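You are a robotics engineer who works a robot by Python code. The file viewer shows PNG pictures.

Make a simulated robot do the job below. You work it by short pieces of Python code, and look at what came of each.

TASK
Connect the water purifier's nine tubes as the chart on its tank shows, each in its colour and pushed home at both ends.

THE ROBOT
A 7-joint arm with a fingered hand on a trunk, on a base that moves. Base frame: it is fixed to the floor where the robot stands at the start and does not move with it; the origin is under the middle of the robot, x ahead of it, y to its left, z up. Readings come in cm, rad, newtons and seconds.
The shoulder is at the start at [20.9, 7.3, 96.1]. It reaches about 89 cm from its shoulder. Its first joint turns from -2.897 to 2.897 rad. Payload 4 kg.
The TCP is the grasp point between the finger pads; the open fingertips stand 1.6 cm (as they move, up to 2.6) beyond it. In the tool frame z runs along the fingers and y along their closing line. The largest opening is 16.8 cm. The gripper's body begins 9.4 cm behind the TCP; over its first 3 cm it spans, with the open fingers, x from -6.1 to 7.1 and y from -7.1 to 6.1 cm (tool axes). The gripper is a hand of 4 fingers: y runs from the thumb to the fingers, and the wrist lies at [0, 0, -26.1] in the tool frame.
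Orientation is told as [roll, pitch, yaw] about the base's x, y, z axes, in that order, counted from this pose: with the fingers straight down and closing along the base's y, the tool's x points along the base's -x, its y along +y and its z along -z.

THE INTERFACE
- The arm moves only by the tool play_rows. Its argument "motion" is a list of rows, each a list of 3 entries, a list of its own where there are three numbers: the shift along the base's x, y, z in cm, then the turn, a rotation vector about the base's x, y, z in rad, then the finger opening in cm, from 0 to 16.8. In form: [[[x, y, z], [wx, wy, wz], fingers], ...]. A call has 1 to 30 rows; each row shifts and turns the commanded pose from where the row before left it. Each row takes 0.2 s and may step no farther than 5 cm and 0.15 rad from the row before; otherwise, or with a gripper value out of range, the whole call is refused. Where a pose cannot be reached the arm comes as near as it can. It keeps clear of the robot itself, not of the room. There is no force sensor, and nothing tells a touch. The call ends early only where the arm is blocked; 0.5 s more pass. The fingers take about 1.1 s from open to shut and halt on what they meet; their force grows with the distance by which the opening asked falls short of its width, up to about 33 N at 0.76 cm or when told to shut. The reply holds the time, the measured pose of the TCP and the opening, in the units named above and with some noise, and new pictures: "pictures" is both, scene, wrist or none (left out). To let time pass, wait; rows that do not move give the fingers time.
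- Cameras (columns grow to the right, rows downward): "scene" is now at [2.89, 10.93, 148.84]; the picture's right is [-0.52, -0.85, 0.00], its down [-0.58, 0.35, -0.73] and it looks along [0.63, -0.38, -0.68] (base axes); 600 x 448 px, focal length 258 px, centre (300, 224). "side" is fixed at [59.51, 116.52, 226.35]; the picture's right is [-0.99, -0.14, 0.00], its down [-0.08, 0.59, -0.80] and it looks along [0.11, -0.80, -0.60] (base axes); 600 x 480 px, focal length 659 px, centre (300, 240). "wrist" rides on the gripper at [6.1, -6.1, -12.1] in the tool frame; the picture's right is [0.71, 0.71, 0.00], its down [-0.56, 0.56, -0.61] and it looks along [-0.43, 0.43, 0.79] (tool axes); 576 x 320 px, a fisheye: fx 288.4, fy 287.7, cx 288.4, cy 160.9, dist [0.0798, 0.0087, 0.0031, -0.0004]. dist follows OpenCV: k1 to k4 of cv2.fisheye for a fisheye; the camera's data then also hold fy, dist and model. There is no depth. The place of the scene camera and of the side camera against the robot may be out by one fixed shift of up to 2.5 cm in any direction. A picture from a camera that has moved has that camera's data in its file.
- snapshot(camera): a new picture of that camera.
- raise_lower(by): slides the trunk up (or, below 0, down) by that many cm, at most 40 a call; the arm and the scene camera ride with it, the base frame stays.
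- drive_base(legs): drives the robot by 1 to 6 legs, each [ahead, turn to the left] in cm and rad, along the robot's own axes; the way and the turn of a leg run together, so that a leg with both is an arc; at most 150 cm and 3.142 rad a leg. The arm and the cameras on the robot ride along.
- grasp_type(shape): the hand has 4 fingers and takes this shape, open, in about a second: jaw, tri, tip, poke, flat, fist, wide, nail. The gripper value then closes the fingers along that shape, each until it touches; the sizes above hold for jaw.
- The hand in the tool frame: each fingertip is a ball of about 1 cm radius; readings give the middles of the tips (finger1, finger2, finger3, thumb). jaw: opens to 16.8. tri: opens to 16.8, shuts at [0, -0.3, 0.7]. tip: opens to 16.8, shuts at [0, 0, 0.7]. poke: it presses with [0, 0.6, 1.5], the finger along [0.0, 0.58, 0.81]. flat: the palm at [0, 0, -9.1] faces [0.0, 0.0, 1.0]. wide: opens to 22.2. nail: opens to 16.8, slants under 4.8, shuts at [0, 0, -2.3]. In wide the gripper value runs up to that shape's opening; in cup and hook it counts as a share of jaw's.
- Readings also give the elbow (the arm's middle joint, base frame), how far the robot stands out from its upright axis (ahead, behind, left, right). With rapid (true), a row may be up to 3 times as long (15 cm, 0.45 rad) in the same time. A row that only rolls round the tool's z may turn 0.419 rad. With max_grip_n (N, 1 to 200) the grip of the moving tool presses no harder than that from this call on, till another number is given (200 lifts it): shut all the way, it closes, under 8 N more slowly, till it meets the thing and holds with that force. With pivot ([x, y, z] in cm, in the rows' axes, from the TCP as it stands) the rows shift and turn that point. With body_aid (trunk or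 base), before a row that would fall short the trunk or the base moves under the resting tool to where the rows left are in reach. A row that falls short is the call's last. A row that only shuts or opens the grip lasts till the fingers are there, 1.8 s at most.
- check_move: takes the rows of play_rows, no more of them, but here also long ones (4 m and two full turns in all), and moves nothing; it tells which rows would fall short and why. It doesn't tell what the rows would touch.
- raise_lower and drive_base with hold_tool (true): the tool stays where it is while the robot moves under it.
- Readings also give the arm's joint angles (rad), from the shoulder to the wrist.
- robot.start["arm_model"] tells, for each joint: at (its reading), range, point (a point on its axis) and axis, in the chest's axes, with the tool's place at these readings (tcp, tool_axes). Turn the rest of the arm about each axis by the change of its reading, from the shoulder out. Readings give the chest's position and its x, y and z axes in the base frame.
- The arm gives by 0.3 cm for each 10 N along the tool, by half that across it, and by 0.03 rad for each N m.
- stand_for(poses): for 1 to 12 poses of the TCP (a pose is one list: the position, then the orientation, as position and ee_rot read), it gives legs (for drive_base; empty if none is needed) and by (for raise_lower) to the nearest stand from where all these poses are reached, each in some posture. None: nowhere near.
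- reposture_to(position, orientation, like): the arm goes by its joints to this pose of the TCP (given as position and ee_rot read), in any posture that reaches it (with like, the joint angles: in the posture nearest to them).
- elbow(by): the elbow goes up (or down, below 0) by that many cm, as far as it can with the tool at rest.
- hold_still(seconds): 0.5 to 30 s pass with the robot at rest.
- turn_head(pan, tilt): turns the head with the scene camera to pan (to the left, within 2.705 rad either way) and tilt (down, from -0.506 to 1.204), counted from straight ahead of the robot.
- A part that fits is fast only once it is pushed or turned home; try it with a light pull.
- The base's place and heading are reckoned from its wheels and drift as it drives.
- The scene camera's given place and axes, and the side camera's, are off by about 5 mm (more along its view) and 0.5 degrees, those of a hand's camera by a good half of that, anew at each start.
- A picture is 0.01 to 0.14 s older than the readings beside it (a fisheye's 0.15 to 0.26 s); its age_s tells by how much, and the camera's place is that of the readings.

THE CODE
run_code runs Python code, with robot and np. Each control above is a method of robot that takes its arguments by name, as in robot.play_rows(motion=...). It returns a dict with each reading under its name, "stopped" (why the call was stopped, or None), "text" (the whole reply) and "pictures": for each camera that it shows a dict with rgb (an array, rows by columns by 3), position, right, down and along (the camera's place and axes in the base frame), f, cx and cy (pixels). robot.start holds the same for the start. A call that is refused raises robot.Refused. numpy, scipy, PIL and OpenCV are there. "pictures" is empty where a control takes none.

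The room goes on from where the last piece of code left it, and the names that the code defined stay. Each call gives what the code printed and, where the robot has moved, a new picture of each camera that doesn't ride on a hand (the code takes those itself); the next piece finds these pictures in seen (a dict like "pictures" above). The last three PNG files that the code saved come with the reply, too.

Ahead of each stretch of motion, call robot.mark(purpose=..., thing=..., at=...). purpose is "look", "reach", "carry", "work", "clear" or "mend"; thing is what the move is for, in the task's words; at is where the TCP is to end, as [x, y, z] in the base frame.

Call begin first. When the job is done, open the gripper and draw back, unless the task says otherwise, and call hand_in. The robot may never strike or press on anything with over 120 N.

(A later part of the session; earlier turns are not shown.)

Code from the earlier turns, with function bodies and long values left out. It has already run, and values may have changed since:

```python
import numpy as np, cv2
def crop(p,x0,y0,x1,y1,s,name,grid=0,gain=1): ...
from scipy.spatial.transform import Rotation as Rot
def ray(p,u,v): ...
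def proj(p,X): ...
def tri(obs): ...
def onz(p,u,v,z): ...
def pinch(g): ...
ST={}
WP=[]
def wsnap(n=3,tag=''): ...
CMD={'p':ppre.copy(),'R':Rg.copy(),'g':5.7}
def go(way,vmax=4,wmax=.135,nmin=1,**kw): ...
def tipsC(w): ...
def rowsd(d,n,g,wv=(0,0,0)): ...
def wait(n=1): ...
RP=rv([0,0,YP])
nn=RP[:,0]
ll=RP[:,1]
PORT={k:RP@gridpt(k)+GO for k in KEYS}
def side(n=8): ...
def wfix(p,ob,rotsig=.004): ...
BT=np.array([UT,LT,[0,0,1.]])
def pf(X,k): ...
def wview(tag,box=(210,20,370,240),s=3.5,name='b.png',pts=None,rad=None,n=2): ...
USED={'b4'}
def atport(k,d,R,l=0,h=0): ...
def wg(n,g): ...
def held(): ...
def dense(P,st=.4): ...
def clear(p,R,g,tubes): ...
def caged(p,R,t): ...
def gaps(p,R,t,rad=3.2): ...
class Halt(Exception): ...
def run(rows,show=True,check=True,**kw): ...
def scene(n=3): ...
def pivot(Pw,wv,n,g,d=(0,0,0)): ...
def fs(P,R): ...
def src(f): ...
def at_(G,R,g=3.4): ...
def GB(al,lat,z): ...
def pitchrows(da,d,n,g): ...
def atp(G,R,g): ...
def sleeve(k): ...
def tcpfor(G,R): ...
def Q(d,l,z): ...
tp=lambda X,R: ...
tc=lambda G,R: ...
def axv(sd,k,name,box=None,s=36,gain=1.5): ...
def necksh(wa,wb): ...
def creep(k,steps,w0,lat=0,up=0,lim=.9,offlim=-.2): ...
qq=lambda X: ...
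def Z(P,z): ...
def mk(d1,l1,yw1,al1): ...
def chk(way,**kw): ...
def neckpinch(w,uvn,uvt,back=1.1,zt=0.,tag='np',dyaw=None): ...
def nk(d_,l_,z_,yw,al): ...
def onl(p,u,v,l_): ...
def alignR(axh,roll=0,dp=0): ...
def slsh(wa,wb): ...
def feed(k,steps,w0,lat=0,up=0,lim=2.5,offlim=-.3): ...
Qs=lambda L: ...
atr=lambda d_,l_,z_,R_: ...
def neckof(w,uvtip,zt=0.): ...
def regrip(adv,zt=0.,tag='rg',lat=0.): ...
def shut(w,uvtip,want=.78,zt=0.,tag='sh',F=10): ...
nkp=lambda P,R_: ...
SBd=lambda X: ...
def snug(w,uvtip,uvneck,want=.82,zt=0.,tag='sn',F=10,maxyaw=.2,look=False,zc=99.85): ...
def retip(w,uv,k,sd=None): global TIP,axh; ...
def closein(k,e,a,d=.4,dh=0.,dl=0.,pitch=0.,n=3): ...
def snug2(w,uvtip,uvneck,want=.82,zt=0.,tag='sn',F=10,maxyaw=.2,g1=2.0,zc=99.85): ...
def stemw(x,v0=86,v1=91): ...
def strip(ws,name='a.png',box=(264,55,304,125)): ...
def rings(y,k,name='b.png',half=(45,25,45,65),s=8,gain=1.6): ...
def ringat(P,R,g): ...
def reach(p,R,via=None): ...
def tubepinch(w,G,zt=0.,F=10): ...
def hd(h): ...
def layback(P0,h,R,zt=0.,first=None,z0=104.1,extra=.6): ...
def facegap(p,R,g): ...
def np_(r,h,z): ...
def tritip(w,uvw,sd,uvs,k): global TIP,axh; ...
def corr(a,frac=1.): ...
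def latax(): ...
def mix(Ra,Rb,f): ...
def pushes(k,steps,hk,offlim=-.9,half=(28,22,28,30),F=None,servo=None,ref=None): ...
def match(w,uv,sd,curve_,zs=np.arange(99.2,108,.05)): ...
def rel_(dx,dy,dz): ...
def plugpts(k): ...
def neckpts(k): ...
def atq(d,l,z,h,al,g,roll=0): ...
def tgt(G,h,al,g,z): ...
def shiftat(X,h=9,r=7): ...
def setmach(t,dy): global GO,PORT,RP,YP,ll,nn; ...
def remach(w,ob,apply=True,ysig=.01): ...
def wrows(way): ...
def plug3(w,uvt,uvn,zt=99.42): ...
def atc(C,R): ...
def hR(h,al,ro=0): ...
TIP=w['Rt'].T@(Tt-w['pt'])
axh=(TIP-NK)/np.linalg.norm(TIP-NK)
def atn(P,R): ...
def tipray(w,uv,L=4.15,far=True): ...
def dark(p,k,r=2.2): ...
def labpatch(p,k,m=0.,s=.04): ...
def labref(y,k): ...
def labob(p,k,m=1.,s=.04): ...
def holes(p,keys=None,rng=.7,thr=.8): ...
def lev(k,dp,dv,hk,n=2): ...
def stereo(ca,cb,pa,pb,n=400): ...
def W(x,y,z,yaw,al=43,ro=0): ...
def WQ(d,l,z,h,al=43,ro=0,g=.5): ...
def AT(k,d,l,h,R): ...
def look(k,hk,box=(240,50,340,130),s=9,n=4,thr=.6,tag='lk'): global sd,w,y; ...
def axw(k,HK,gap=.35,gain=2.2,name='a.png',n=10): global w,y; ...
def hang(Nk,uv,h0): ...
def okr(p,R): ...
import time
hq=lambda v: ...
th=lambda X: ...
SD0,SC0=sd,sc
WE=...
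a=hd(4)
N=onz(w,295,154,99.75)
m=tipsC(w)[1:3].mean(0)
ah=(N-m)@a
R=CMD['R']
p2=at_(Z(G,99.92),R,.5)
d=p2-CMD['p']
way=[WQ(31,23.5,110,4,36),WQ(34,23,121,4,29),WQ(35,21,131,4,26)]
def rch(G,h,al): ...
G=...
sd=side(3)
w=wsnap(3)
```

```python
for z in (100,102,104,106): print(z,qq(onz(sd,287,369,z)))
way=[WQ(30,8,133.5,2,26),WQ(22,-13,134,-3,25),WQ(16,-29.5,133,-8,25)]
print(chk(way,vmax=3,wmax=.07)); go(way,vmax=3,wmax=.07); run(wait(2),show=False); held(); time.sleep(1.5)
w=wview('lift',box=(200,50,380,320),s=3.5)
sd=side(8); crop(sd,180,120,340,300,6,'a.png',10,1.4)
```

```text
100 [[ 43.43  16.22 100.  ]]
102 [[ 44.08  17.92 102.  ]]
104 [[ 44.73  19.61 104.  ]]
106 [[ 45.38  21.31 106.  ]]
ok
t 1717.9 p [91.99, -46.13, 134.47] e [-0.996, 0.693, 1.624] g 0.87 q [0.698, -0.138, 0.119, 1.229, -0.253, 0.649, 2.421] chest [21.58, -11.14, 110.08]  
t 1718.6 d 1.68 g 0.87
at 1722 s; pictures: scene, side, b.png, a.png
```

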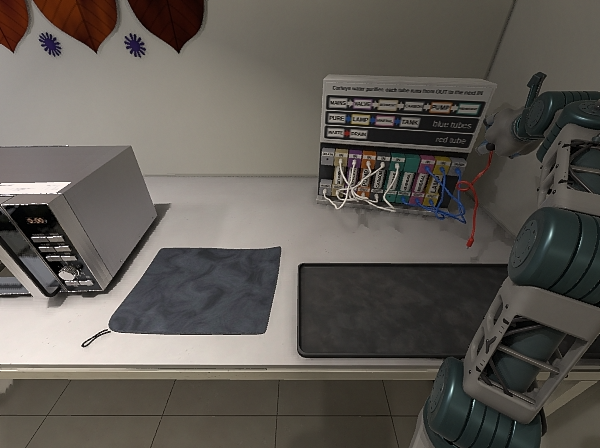

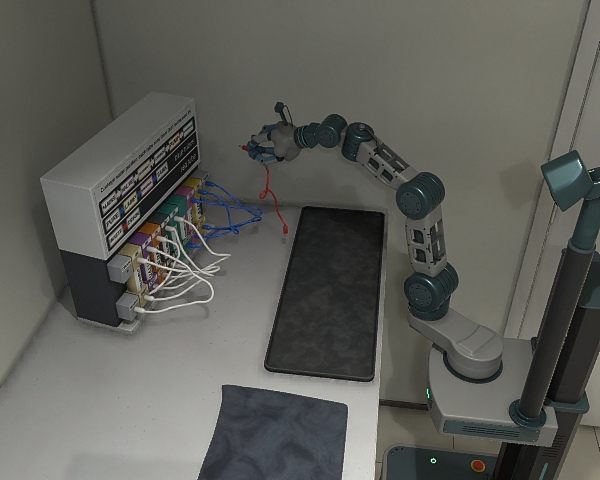

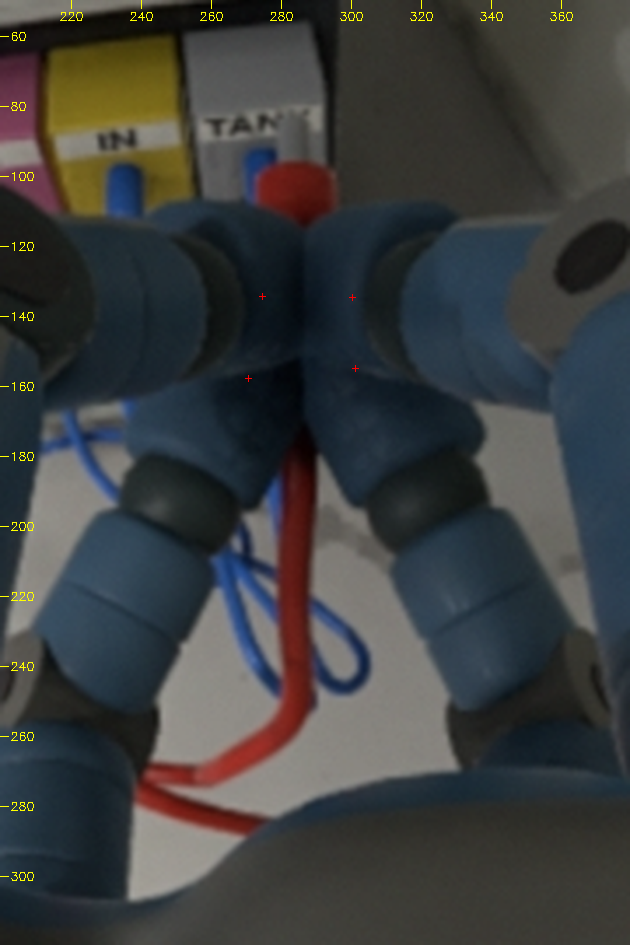

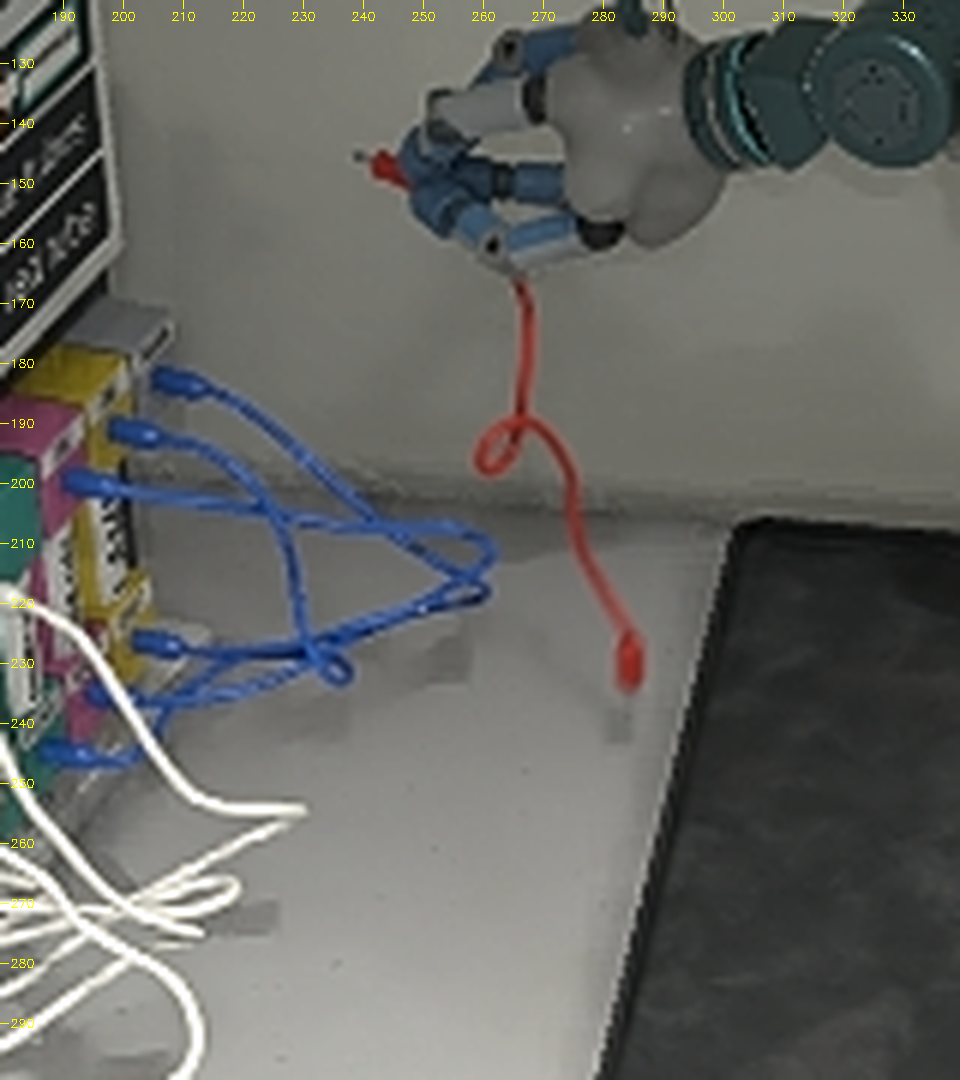

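```python
sc=scene(3); X,r_=tri([(sd,284,236.5),(sc,468.5,248)]); print(qq(X),r_)
dz=X[2]-99.3
way=[WQ(15,-29.5,133-dz+.3,-8,25),WQ(15,-26,133-dz-3,-6,27),WQ(15.5,-21.5,133-dz-8,-4,29,4),WQ(16,-17.5,115,-2,32,10)]
print(chk(way,vmax=2,wmax=.07)); go(way,vmax=2,wmax=.07); run(wait(1),show=False); held()
w=wview('lift',box=(100,0,480,320),s=2.6,pts=[PORT['b5'],PORT['t5']])
sd=side(8); crop(sd,170,160,330,300,6.5,'a.png',10,1.4)
```

```text
[[ 24.71 -31.49 103.98]] [0.25, 0.25]
ok
t 1729.0 p [94.49, -34.72, 116.26] e [-0.936, 0.483, 1.762] g 0.87 q [0.595, -0.202, 0.058, 1.85, -0.223, 0.225, 2.478] chest [21.6, -11.13, 110.08]  
t 1729.5 d 1.68 g 0.87
at 1731 s; pictures: scene, side, b.png, a.png
```

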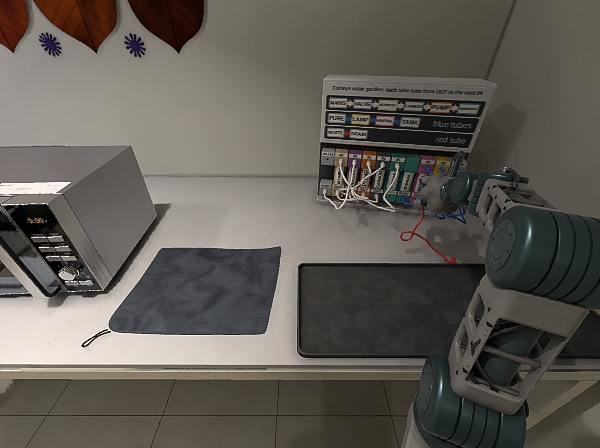

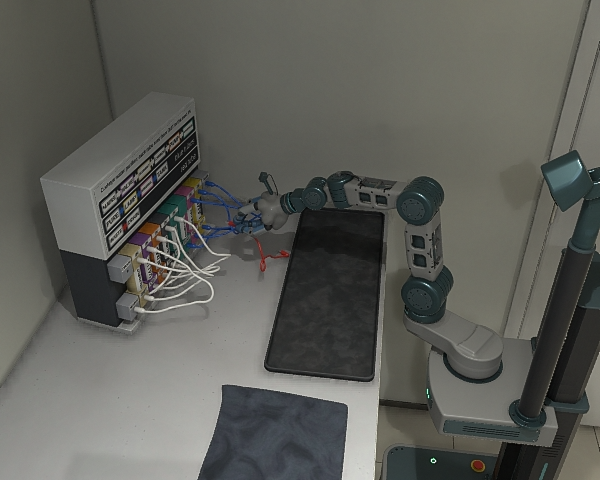

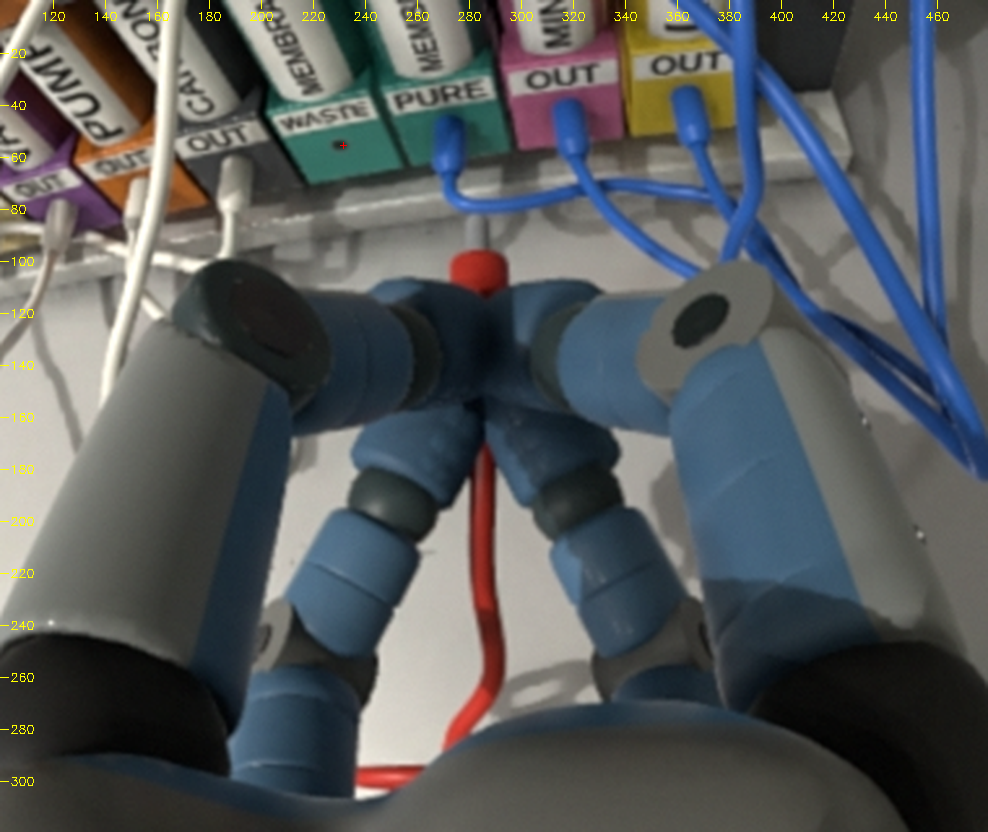

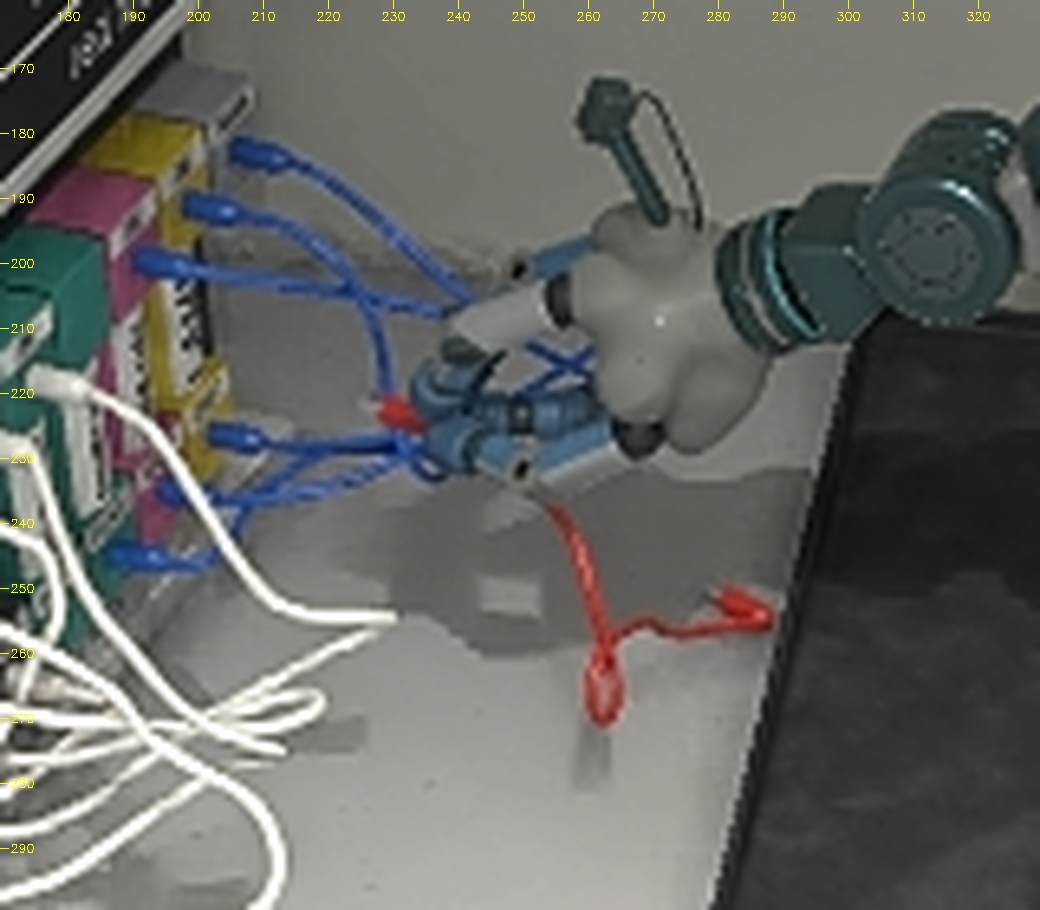

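```python
k='b5'; ob=holes(w,[k],rng=1.0,thr=.6); y=wfix(w,ob); print(ob,y['corr'].round(2))
e,a=tritip(y,(283.3,82.6),sd,(226.6,221.4),k); print((BT@TIP).round(2))
crop(sd,218,210,248,235,30,'a.png',2,1.6); crop(w,260,65,310,125,14,'b.png',5,1.7)
BA=stereo([(196,245.5),(201,246),(205,243),(207,237.5),(212,233),(219,229.5)],[(404,200),(407,203.5),(412,204.7),(420,205.5),(428,207),(436,209)],SD0,SC0); print(qq(BA[::len(BA)//6]).tolist())
TB={'We':dense(WE,.3),'Ba':dense(BA,.3),'b4':plugpts('b4'),'b6':plugpts('b6'),'t5':plugpts('t5')}
for ro in (10,20,28):
    R_=alignR(axh,ro,0); print(ro,np.degrees(np.arcsin(-R_[2,2])).round(1),[clear(atport(k,d,R_,l,0),R_,.5,TB) for d,l in ((5,-3),(1,0),(-1.4,0))])
```

```text
{'b5': array([230.21,  55.39])} [-0.01 -0.12 -0.04 -0.    0.   -0.  ]
tip [-12.21  -7.71   9.63] res [0.17, 0.17] len 3.91 axis [ 0.98 -0.01  0.17] rel 41.7 3.4
[1.7  0.23 4.27]
[[3.03, -15.04, 106.36], [4.08, -16.04, 105.8], [4.49, -17.84, 105.75], [3.58, -20.86, 105.23], [3.72, -22.99, 105.11], [4.33, -24.57, 105.2], [5.27, -25.83, 105.44]]
10 40.9 [{'We': -1.2, 'Ba': 3.6, 'b4': 8.6, 'b6': 5.3, 't5': 8.8, 'tab': 6.2, 'face': 7.2}, {'We': -1.4, 'Ba': 3.0, 'b4': 4.1, 'b6': 3.4, 't5': 5.5, 'tab': 6.2, 'face': 3.2}, {'We': -0.9, 'Ba': 2.6, 'b4': 3.1, 'b6': 2.8, 't5': 3.5, 'tab': 6.2, 'face': 0.8}]
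20 38.7 [{'We': -0.6, 'Ba': 3.5, 'b4': 8.9, 'b6': 5.2, 't5': 9.0, 'tab': 6.0, 'face': 7.2}, {'We': -0.0, 'Ba': 2.6, 'b4': 4.2, 'b6': 3.2, 't5': 5.8, 'tab': 6.0, 'face': 3.2}, {'We': -0.5, 'Ba': 2.1, 'b4': 3.2, 'b6': 2.3, 't5': 4.3, 'tab': 6.0, 'face': 0.8}]
28 35.9 [{'We': -0.1, 'Ba': 3.3, 'b4': 9.1, 'b6': 5.1, 't5': 9.3, 'tab': 5.9, 'face': 7.2}, {'We': 1.0, 'Ba': 2.2, 'b4': 4.3, 'b6': 2.9, 't5': 5.9, 'tab': 5.9, 'face': 3.2}, {'We': 0.8, 'Ba': 1.4, 'b4': 3.3, 'b6': 1.8, 't5': 4.4, 'tab': 5.9, 'face': 0.8}]
at 1731 s; pictures: a.png, b.png
```

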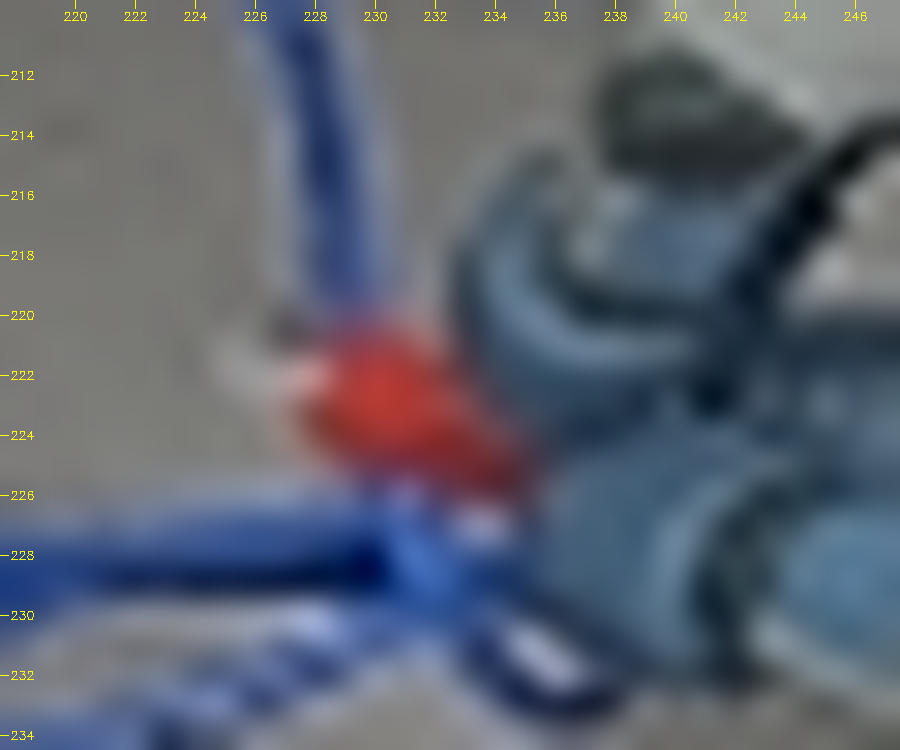

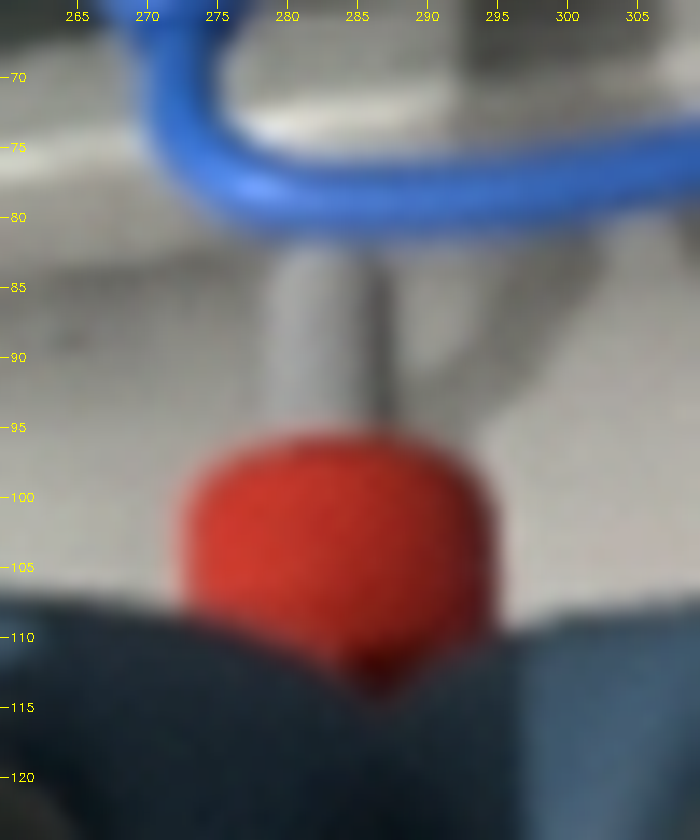

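```python
e,a=tritip(y,(283.2,82.6),sd,(224.7,221.2),k); print((BT@TIP).round(2))
X2,r2=tri([(y,283.7,100),(sd,228.3,222.4)]); print((BT@y['Rt'].T@(X2-y['pt'])).round(2),r2)
offh=y['pt']-CMD['p']; Rf=alignR(axh,24,0); print(np.degrees(np.arcsin(-Rf[2,2])).round(1),RP.T@offh)
way=[AT(k,9,-5,3.5,mix(CMD['R'],Rf,.7)),AT(k,5,-3,.7,Rf),AT(k,2.5,-.7,.1,Rf),AT(k,1.3,0,0,Rf)]
print(chk(way,vmax=1.8,wmax=.07)); go(way,vmax=1.8,wmax=.07,show=False); run(wait(1),show=False); held()
look(k,[k],box=(245,35,325,125),s=9)
crop(sd,160,190,320,310,6.5,'c.png',10,1.4)
```

```text
tip [-11.81  -7.66   9.46] res [0.05, 0.05] len 4.29 axis [0.99 0.   0.12] rel 38.4 3.5
[1.76 0.26 4.71]
[1.03 0.23 3.79] [0.07, 0.07]
34.6 [-0.07 -0.18  0.01]
ok
t 1733.8 d 1.63 g 0.87
['b5'] tip [-1.31  0.1   0.09] NK [-5.6   0.08 -0.01] off [-0.08 -0.11  0.1 ]
at 1737 s; pictures: scene, side, a.png, b.png, c.png
```

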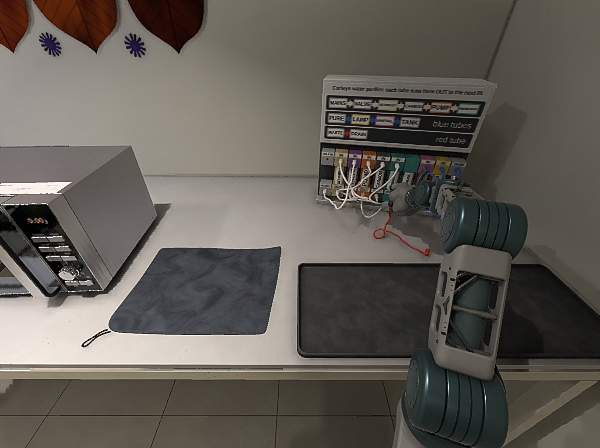

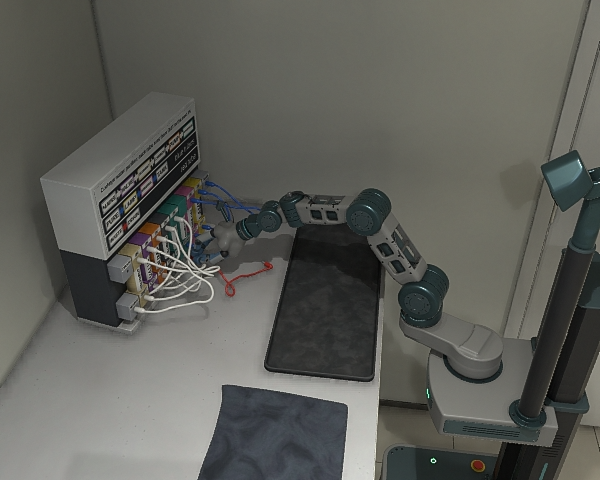

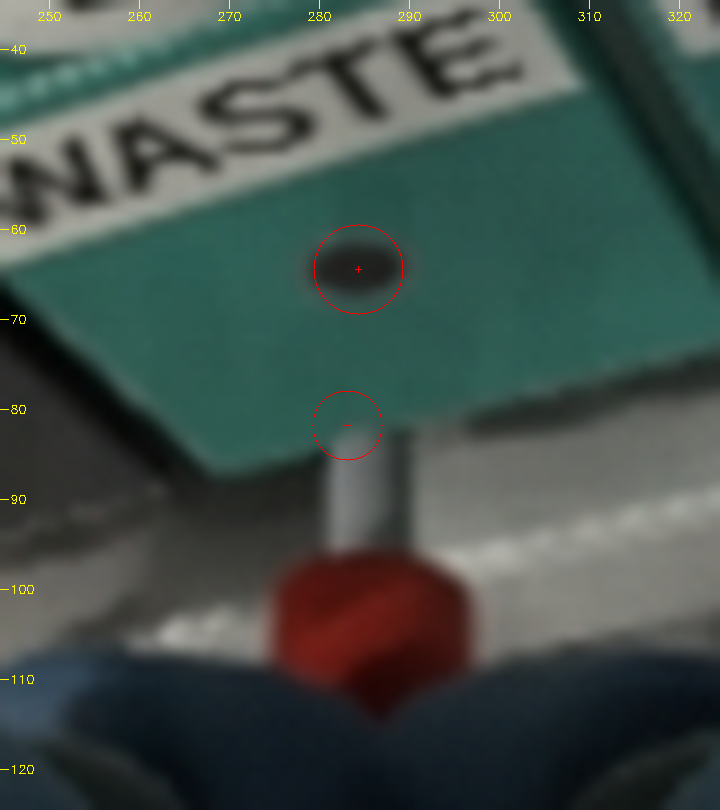

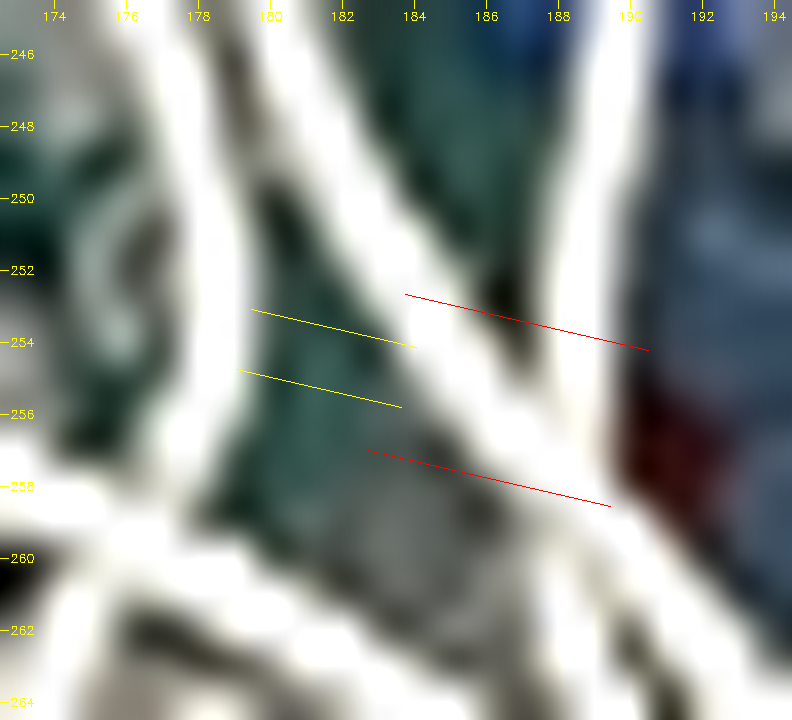

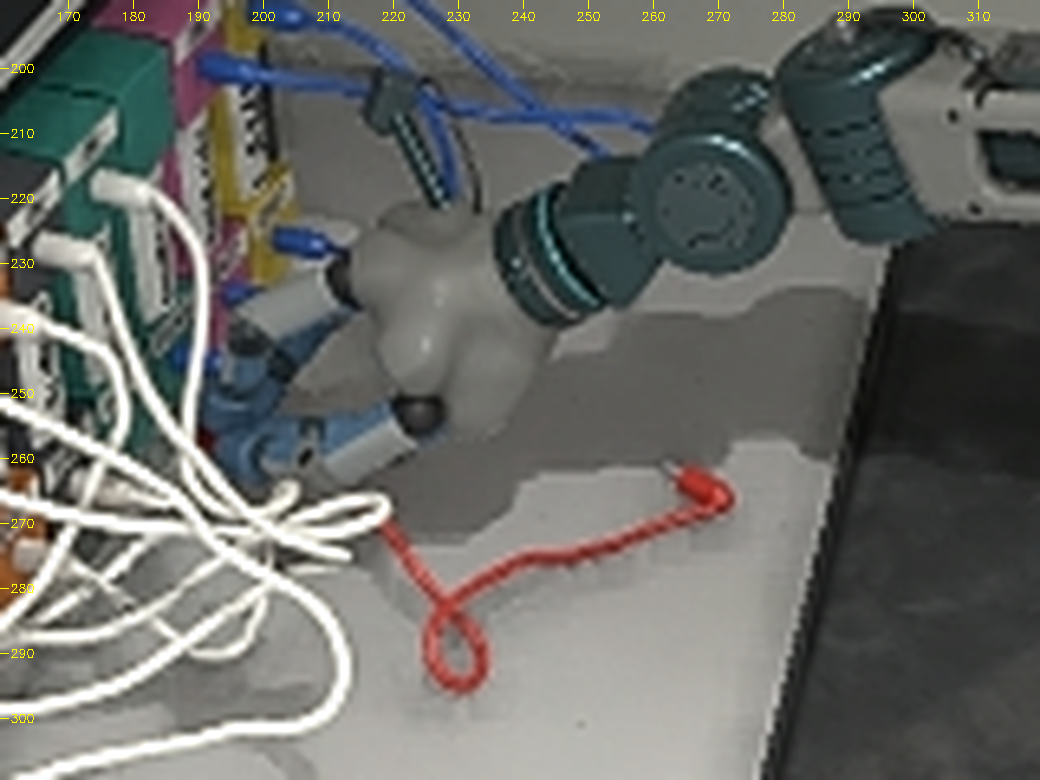

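```python
o,r=ray(y,285.7,82.6); X=y['pt']+y['Rt']@TIP; X=o+r*np.linalg.norm(X-o); TIP=y['Rt'].T@(X-y['pt']); NK=BT.T@np.array([-.85,0,1.45]); axh=(TIP-NK)/np.linalg.norm(TIP-NK)
e=pf(X,k); a=RP.T@y['Rt']@axh; print(e,a)
robot.mark(purpose='work',thing='red plug into WASTE',at=[float(x) for x in atport(k,-1.35,Rf)])
labref(y,k); HK=['L'+k]
wv=corr(a); Tw=CMD['p']+CMD['R']@TIP
run(pivot(Tw,wv,2,.5,RP@np.array([-.55-e[0],-e[1],-e[2]-.02]))+wait(1),show=False)
w=wsnap(2,'f0'); ob=holes(w,[k],thr=.6); y=wfix(w,ob); print(pf(y['pt']+y['Rt']@TIP,k))
w1=feed(k,[.3,.3,.3],w)
ob=holes(w1,HK,thr=.6); y=wfix(w1,ob) if ob else w1; print(ob.keys(),pf(y['pt']+y['Rt']@TIP,k),pf(y['pt']+y['Rt']@NK,k))
sd=side(12); axv(sd,k,'b.png')
```

```text
[-1.36 -0.03  0.  ] [ 1.   -0.03  0.01]
[-0.52  0.08 -0.09]
step 0.3 shift (np.float64(0.0), np.float64(0.6), 0.83) d 1.63 off [-0.22 -0.04  0.04] tip [-0.39  0.05 -0.08]
step 0.3 shift (np.float64(0.0), np.float64(0.2), 0.75) d 1.63 off [-0.16 -0.    0.05] tip [-0.04  0.1  -0.07]
step 0.3 shift (np.float64(-1.0), np.float64(-0.2), 0.67) d 1.63 off [-0.17 -0.1   0.03] tip [ 0.26  0.   -0.1 ]
dict_keys(['b5']) [ 0.31 -0.02 -0.07] [-3.82 -0.02 -0.07]
at 1742 s; pictures: scene, side, a.png, b.png
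```

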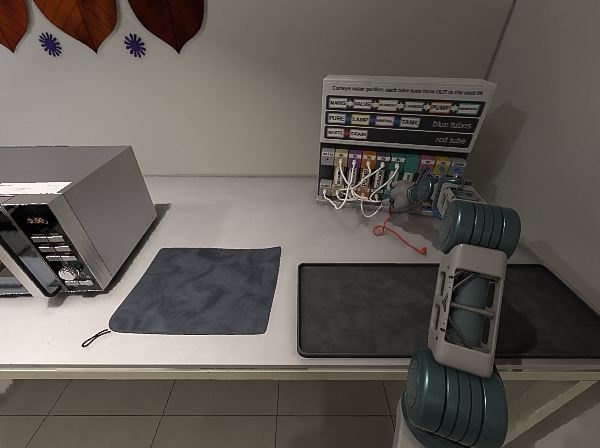

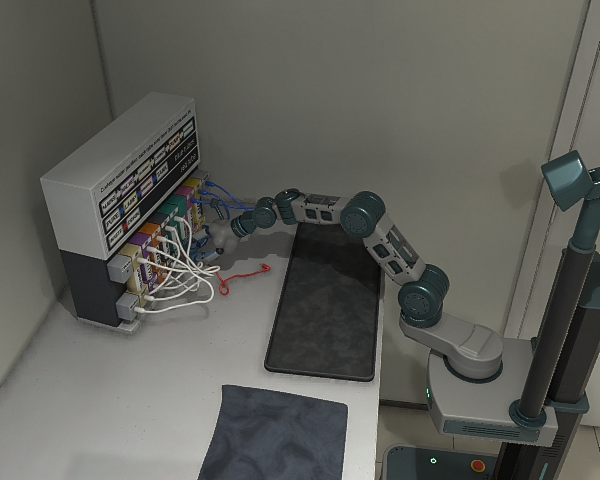

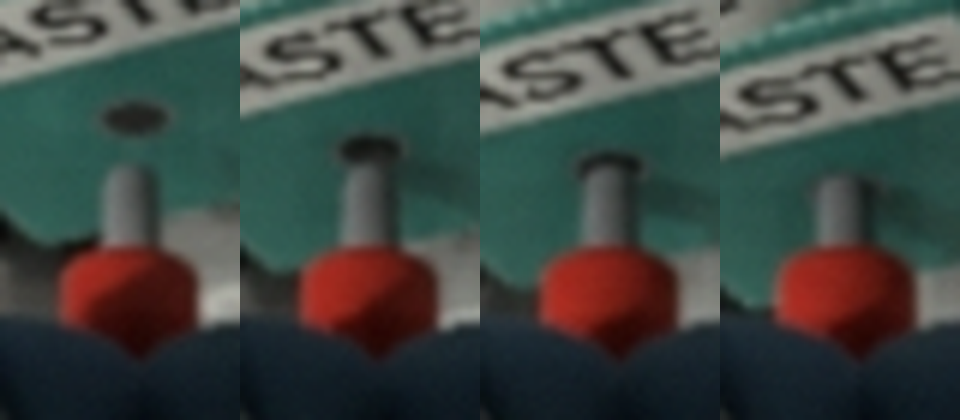

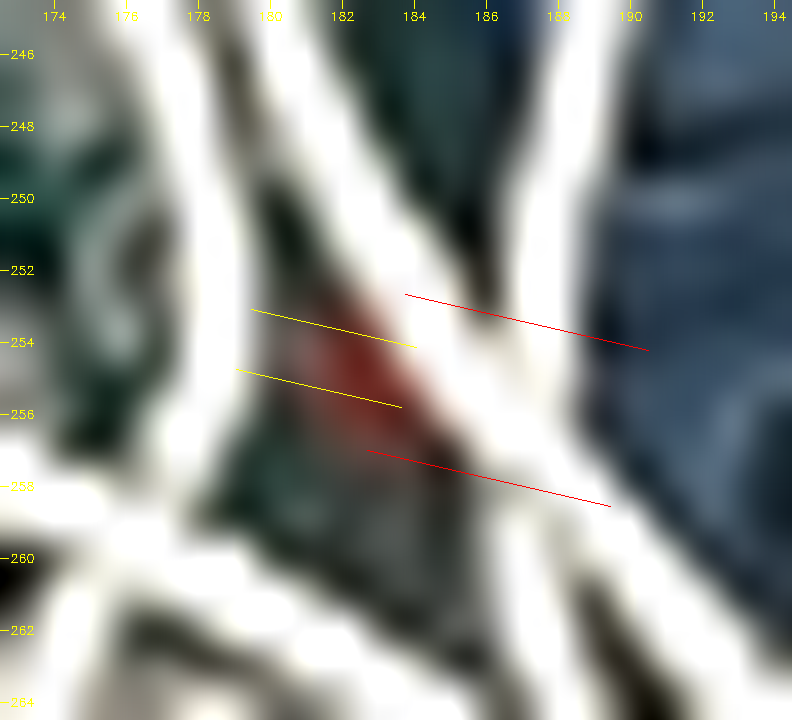

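```python
y=pushes(k,[.3,.25,.25,.22,.22],HK,offlim=-.8,F=28,servo=(-.02,.03),ref=NK)
sd=side(12); axv(sd,k,'b.png')
```

```text
0 1 pt [-3.82 -0.02 -0.07] off [-0.11 -0.12  0.05] d 1.63 0.87
0.3 1 pt [-3.61 -0.01  0.1 ] off [-0.21 -0.11  0.13] d 1.85 0.73
0.25 1 pt [-3.4  -0.05  0.  ] off [-0.25 -0.14  0.09] d 2.14 0.62
0.25 1 pt [-3.24  0.05  0.05] off [-0.34 -0.07  0.11] d 1.99 0.57
0.22 1 pt [-3.09  0.04 -0.08] off [-0.39 -0.02  0.01] d 1.98 0.6
0.22 1 pt [-2.99  0.02 -0.04] off [-0.51  0.01 -0.05] d 1.98 0.57
at 1747 s; pictures: scene, side, a.png, b.png
```

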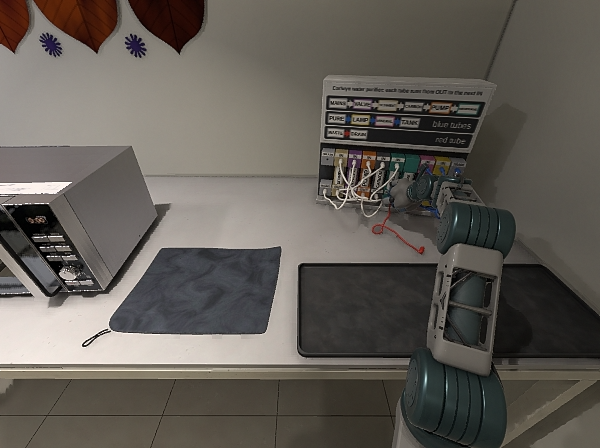

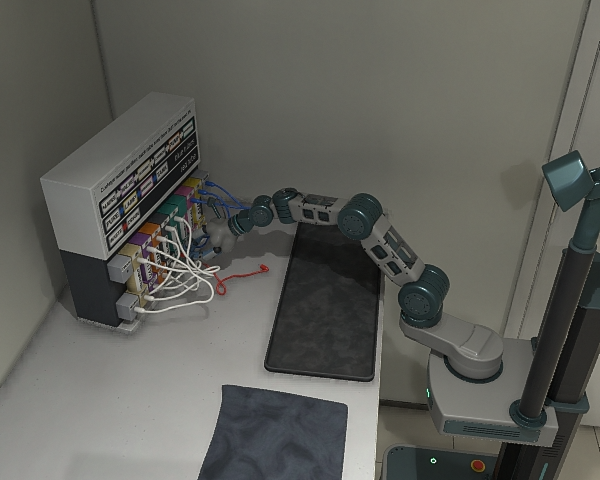

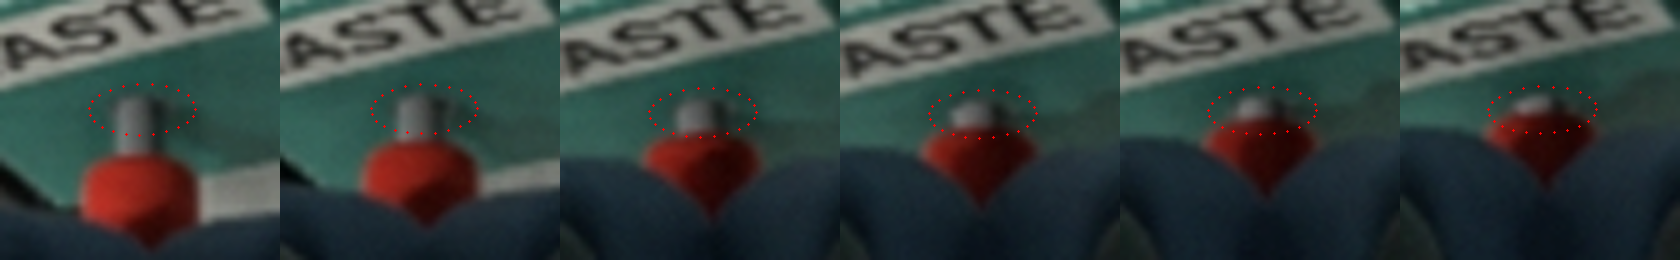

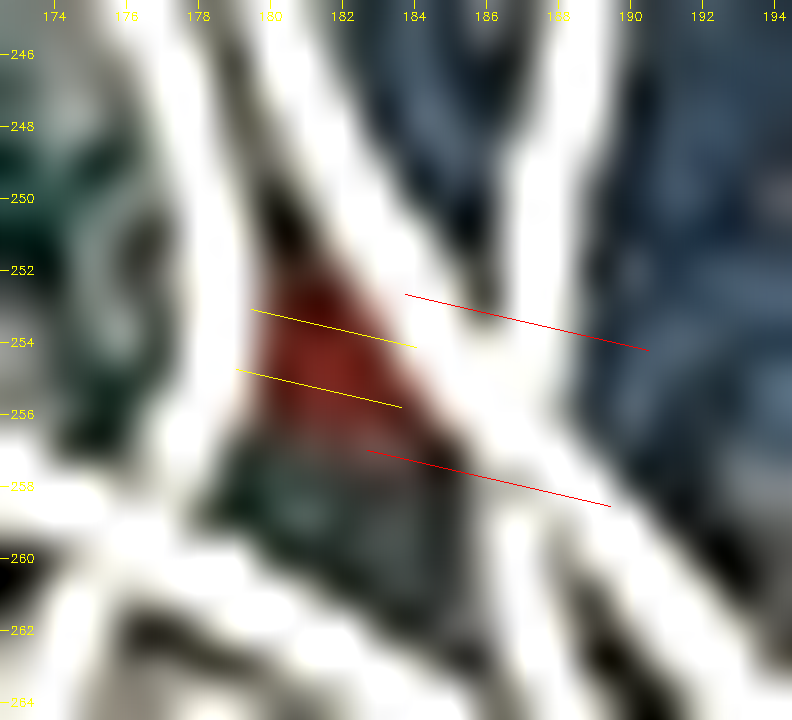

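```python
y=pushes(k,[.2,.18,.15],HK,offlim=-.75,F=28,servo=(-.03,.03),ref=NK)
sd=side(12); axv(sd,k,'b.png')
```

```text
0 1 pt [-2.99  0.02 -0.04] off [-0.51  0.01 -0.05] d 1.98 0.57
0.2 1 pt [-2.99 -0.05  0.13] off [-0.71 -0.01  0.06] d 1.98 0.57
0.18 1 pt [-2.56  0.02 -0.1 ] off [-0.46  0.04 -0.08] d 1.98 0.58
0.15 1 pt [-2.53  0.05 -0.09] off [-0.58  0.12 -0.19] d 1.98 0.57
at 1749 s; pictures: scene, side, a.png, b.png
```

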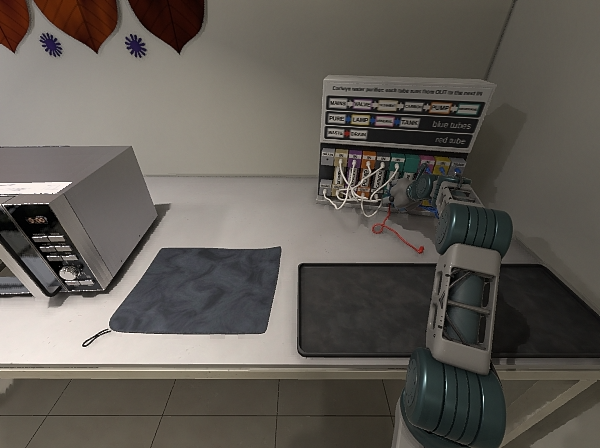

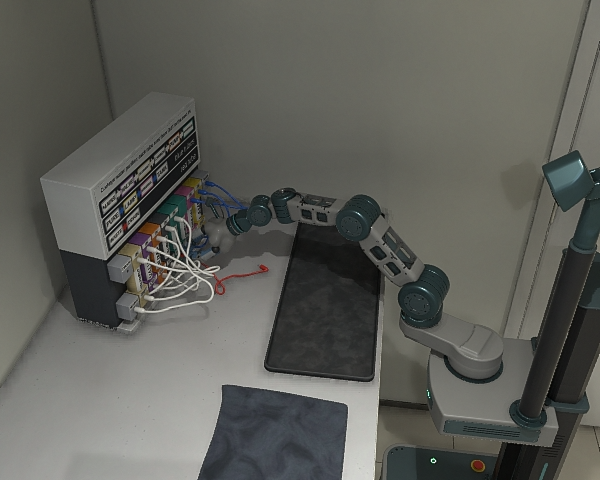

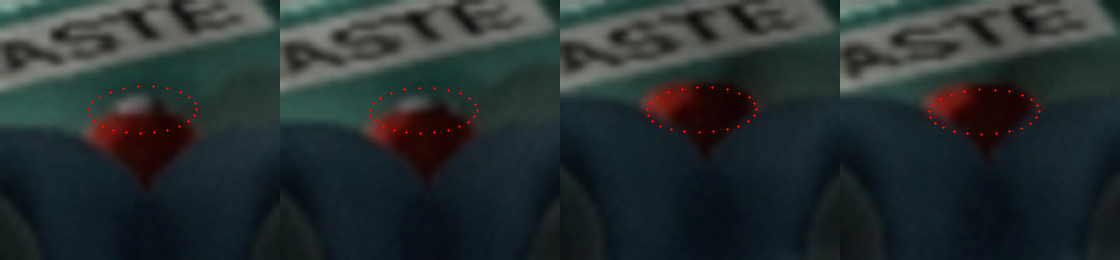

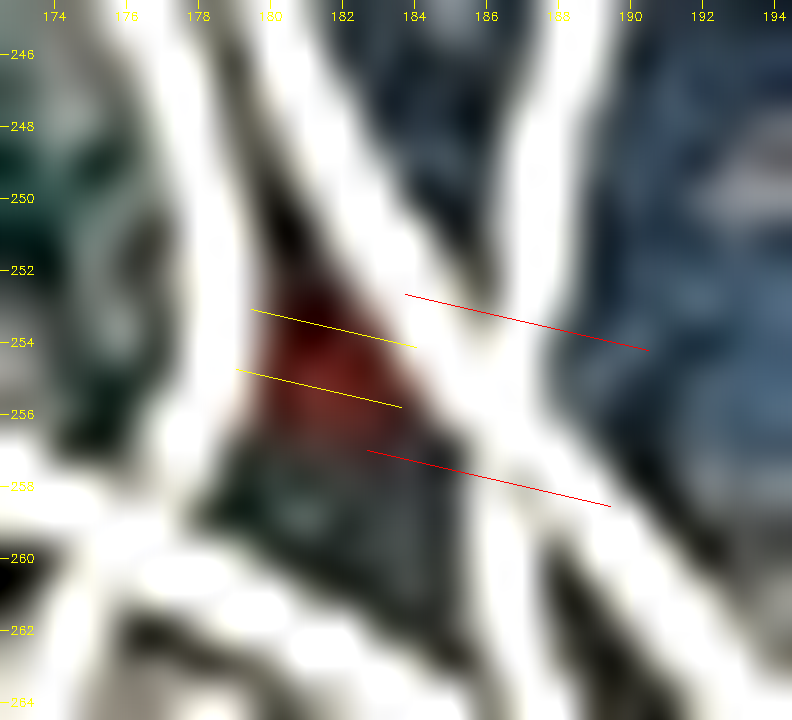

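```python
y=pushes(k,[-.75,-.5],HK,offlim=-.85,F=8,ref=NK)
robot.mark(purpose='clear',thing='red plug in WASTE',at=[float(x) for x in Q(19,-15,116)])
run(rowsd(-.3*nn,1,2.6)+wg(1,2.6)+rowsd(-1.6*nn-.6*ll+[0,0,1.3],1,2.8),show=False,max_grip_n=12,check=False)
w=wview('rel',box=(220,20,360,200),s=5,pts=[PORT[k]]); USED.add('b5')
way=[WQ(10,-13.5,110.5,0,37,18,3.2),WQ(17,-15.5,116,-8,40,8,3.2)]
go(way,vmax=3,wmax=.1,show=False)
sd=side(12); sc=scene(6); crop(sd,150,190,310,320,6.5,'c.png',10,1.4)
```

```text
0 1 pt [-2.53  0.05 -0.09] off [-0.58  0.12 -0.19] d 1.98 0.57
-0.75 1 pt [-2.72 -0.03  0.04] off [-0.03  0.04 -0.06] d 1.98 0.5
-0.5 1 pt [-2.94 -0.06  0.03] off [ 0.24  0.01 -0.08] d 1.75 0.5
at 1754 s; pictures: scene, side, a.png, b.png, c.png
```

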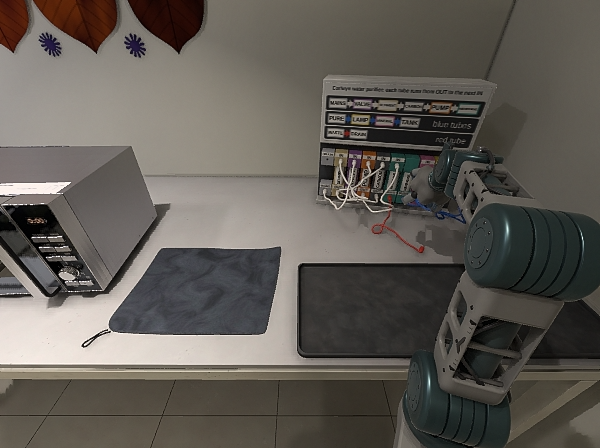

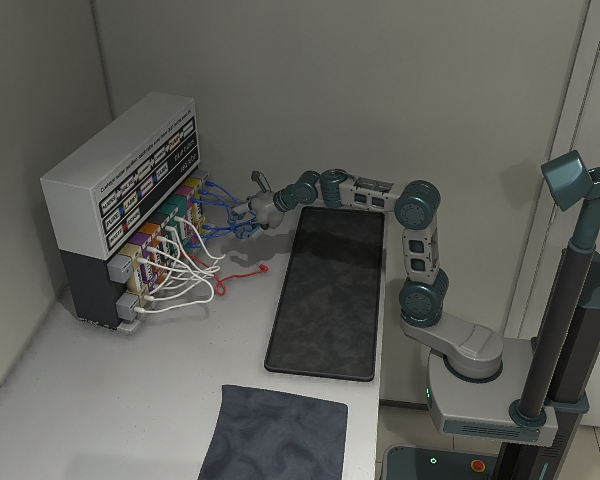

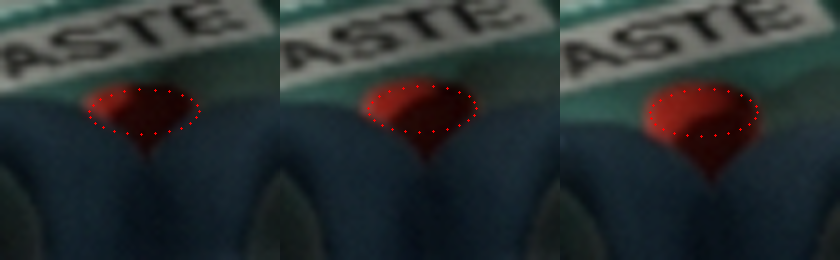

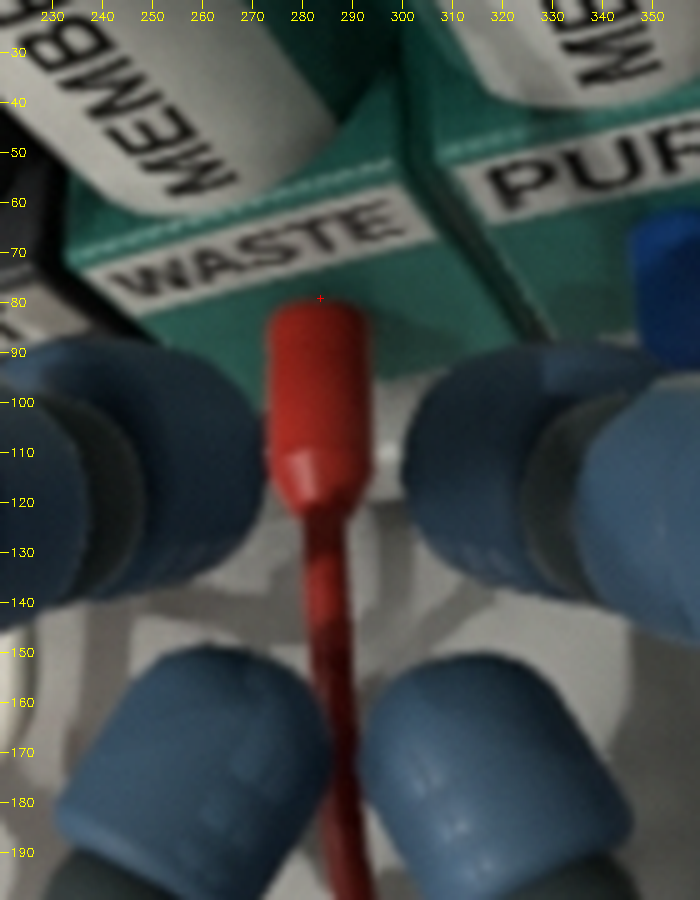

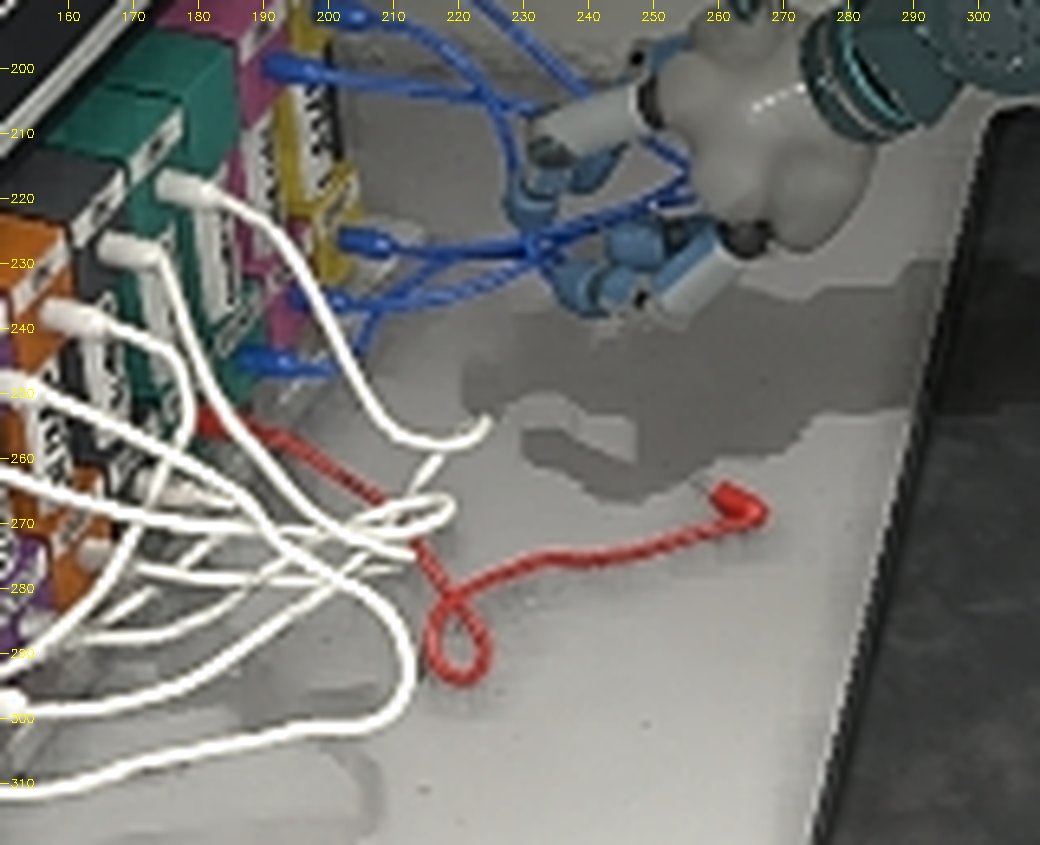

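```python
w0=[x for x in WP if x['tag']=='rel'][-1]; ob=holes(w0,HK,thr=.5); y=wfix(w0,ob) if ob else w0; print(ob,y.get('corr')); rings(y,k,'a.png',half=(35,25,35,60),s=9)
w=wsnap(6,'x'); crop(w,100,0,480,320,2.8,'b.png',20,1.6)
crop(sc,360,185,440,262,12,'c.png',5,1.3)
for nm,us,uc in (('cross',(219.5,282),(385,226)),('legB',(233,275.7),(393,232)),('legB2',(250,274),(405,243)),('neckB',(265.5,269.5),(418,250)),('tipB',(256.5,263.3),(425,247.5)),('curl',(220,294),(377,233))):
    print(nm,qq(onz(sd,*us,99.5)),proj(sc,onz(sd,*us,99.5)).round(1),proj(sc,onz(sd,*us,101)).round(1))
```

```text
{'b5': array([283.39,  83.63])} [ 0.22 -0.12  0.11 -0.   -0.   -0.  ]
cross [[12.79 -9.3  99.5 ]] [386.5 228.6] [383. 226.]
legB [[ 15.34 -13.28  99.5 ]] [398.7 234.2] [395.  231.6]
legB2 [[ 19.79 -15.71  99.5 ]] [407.5 243. ] [403.7 240.3]
neckB [[ 23.35 -19.23  99.5 ]] [420.3 251.3] [416.4 248.6]
tipB [[ 19.66 -21.08  99.5 ]] [424.2 244.9] [420.5 242.2]
curl [[15.19 -4.51 99.5 ]] [373.2 230.8] [369.6 228.3]
at 1754 s; pictures: a.png, b.png, c.png
```

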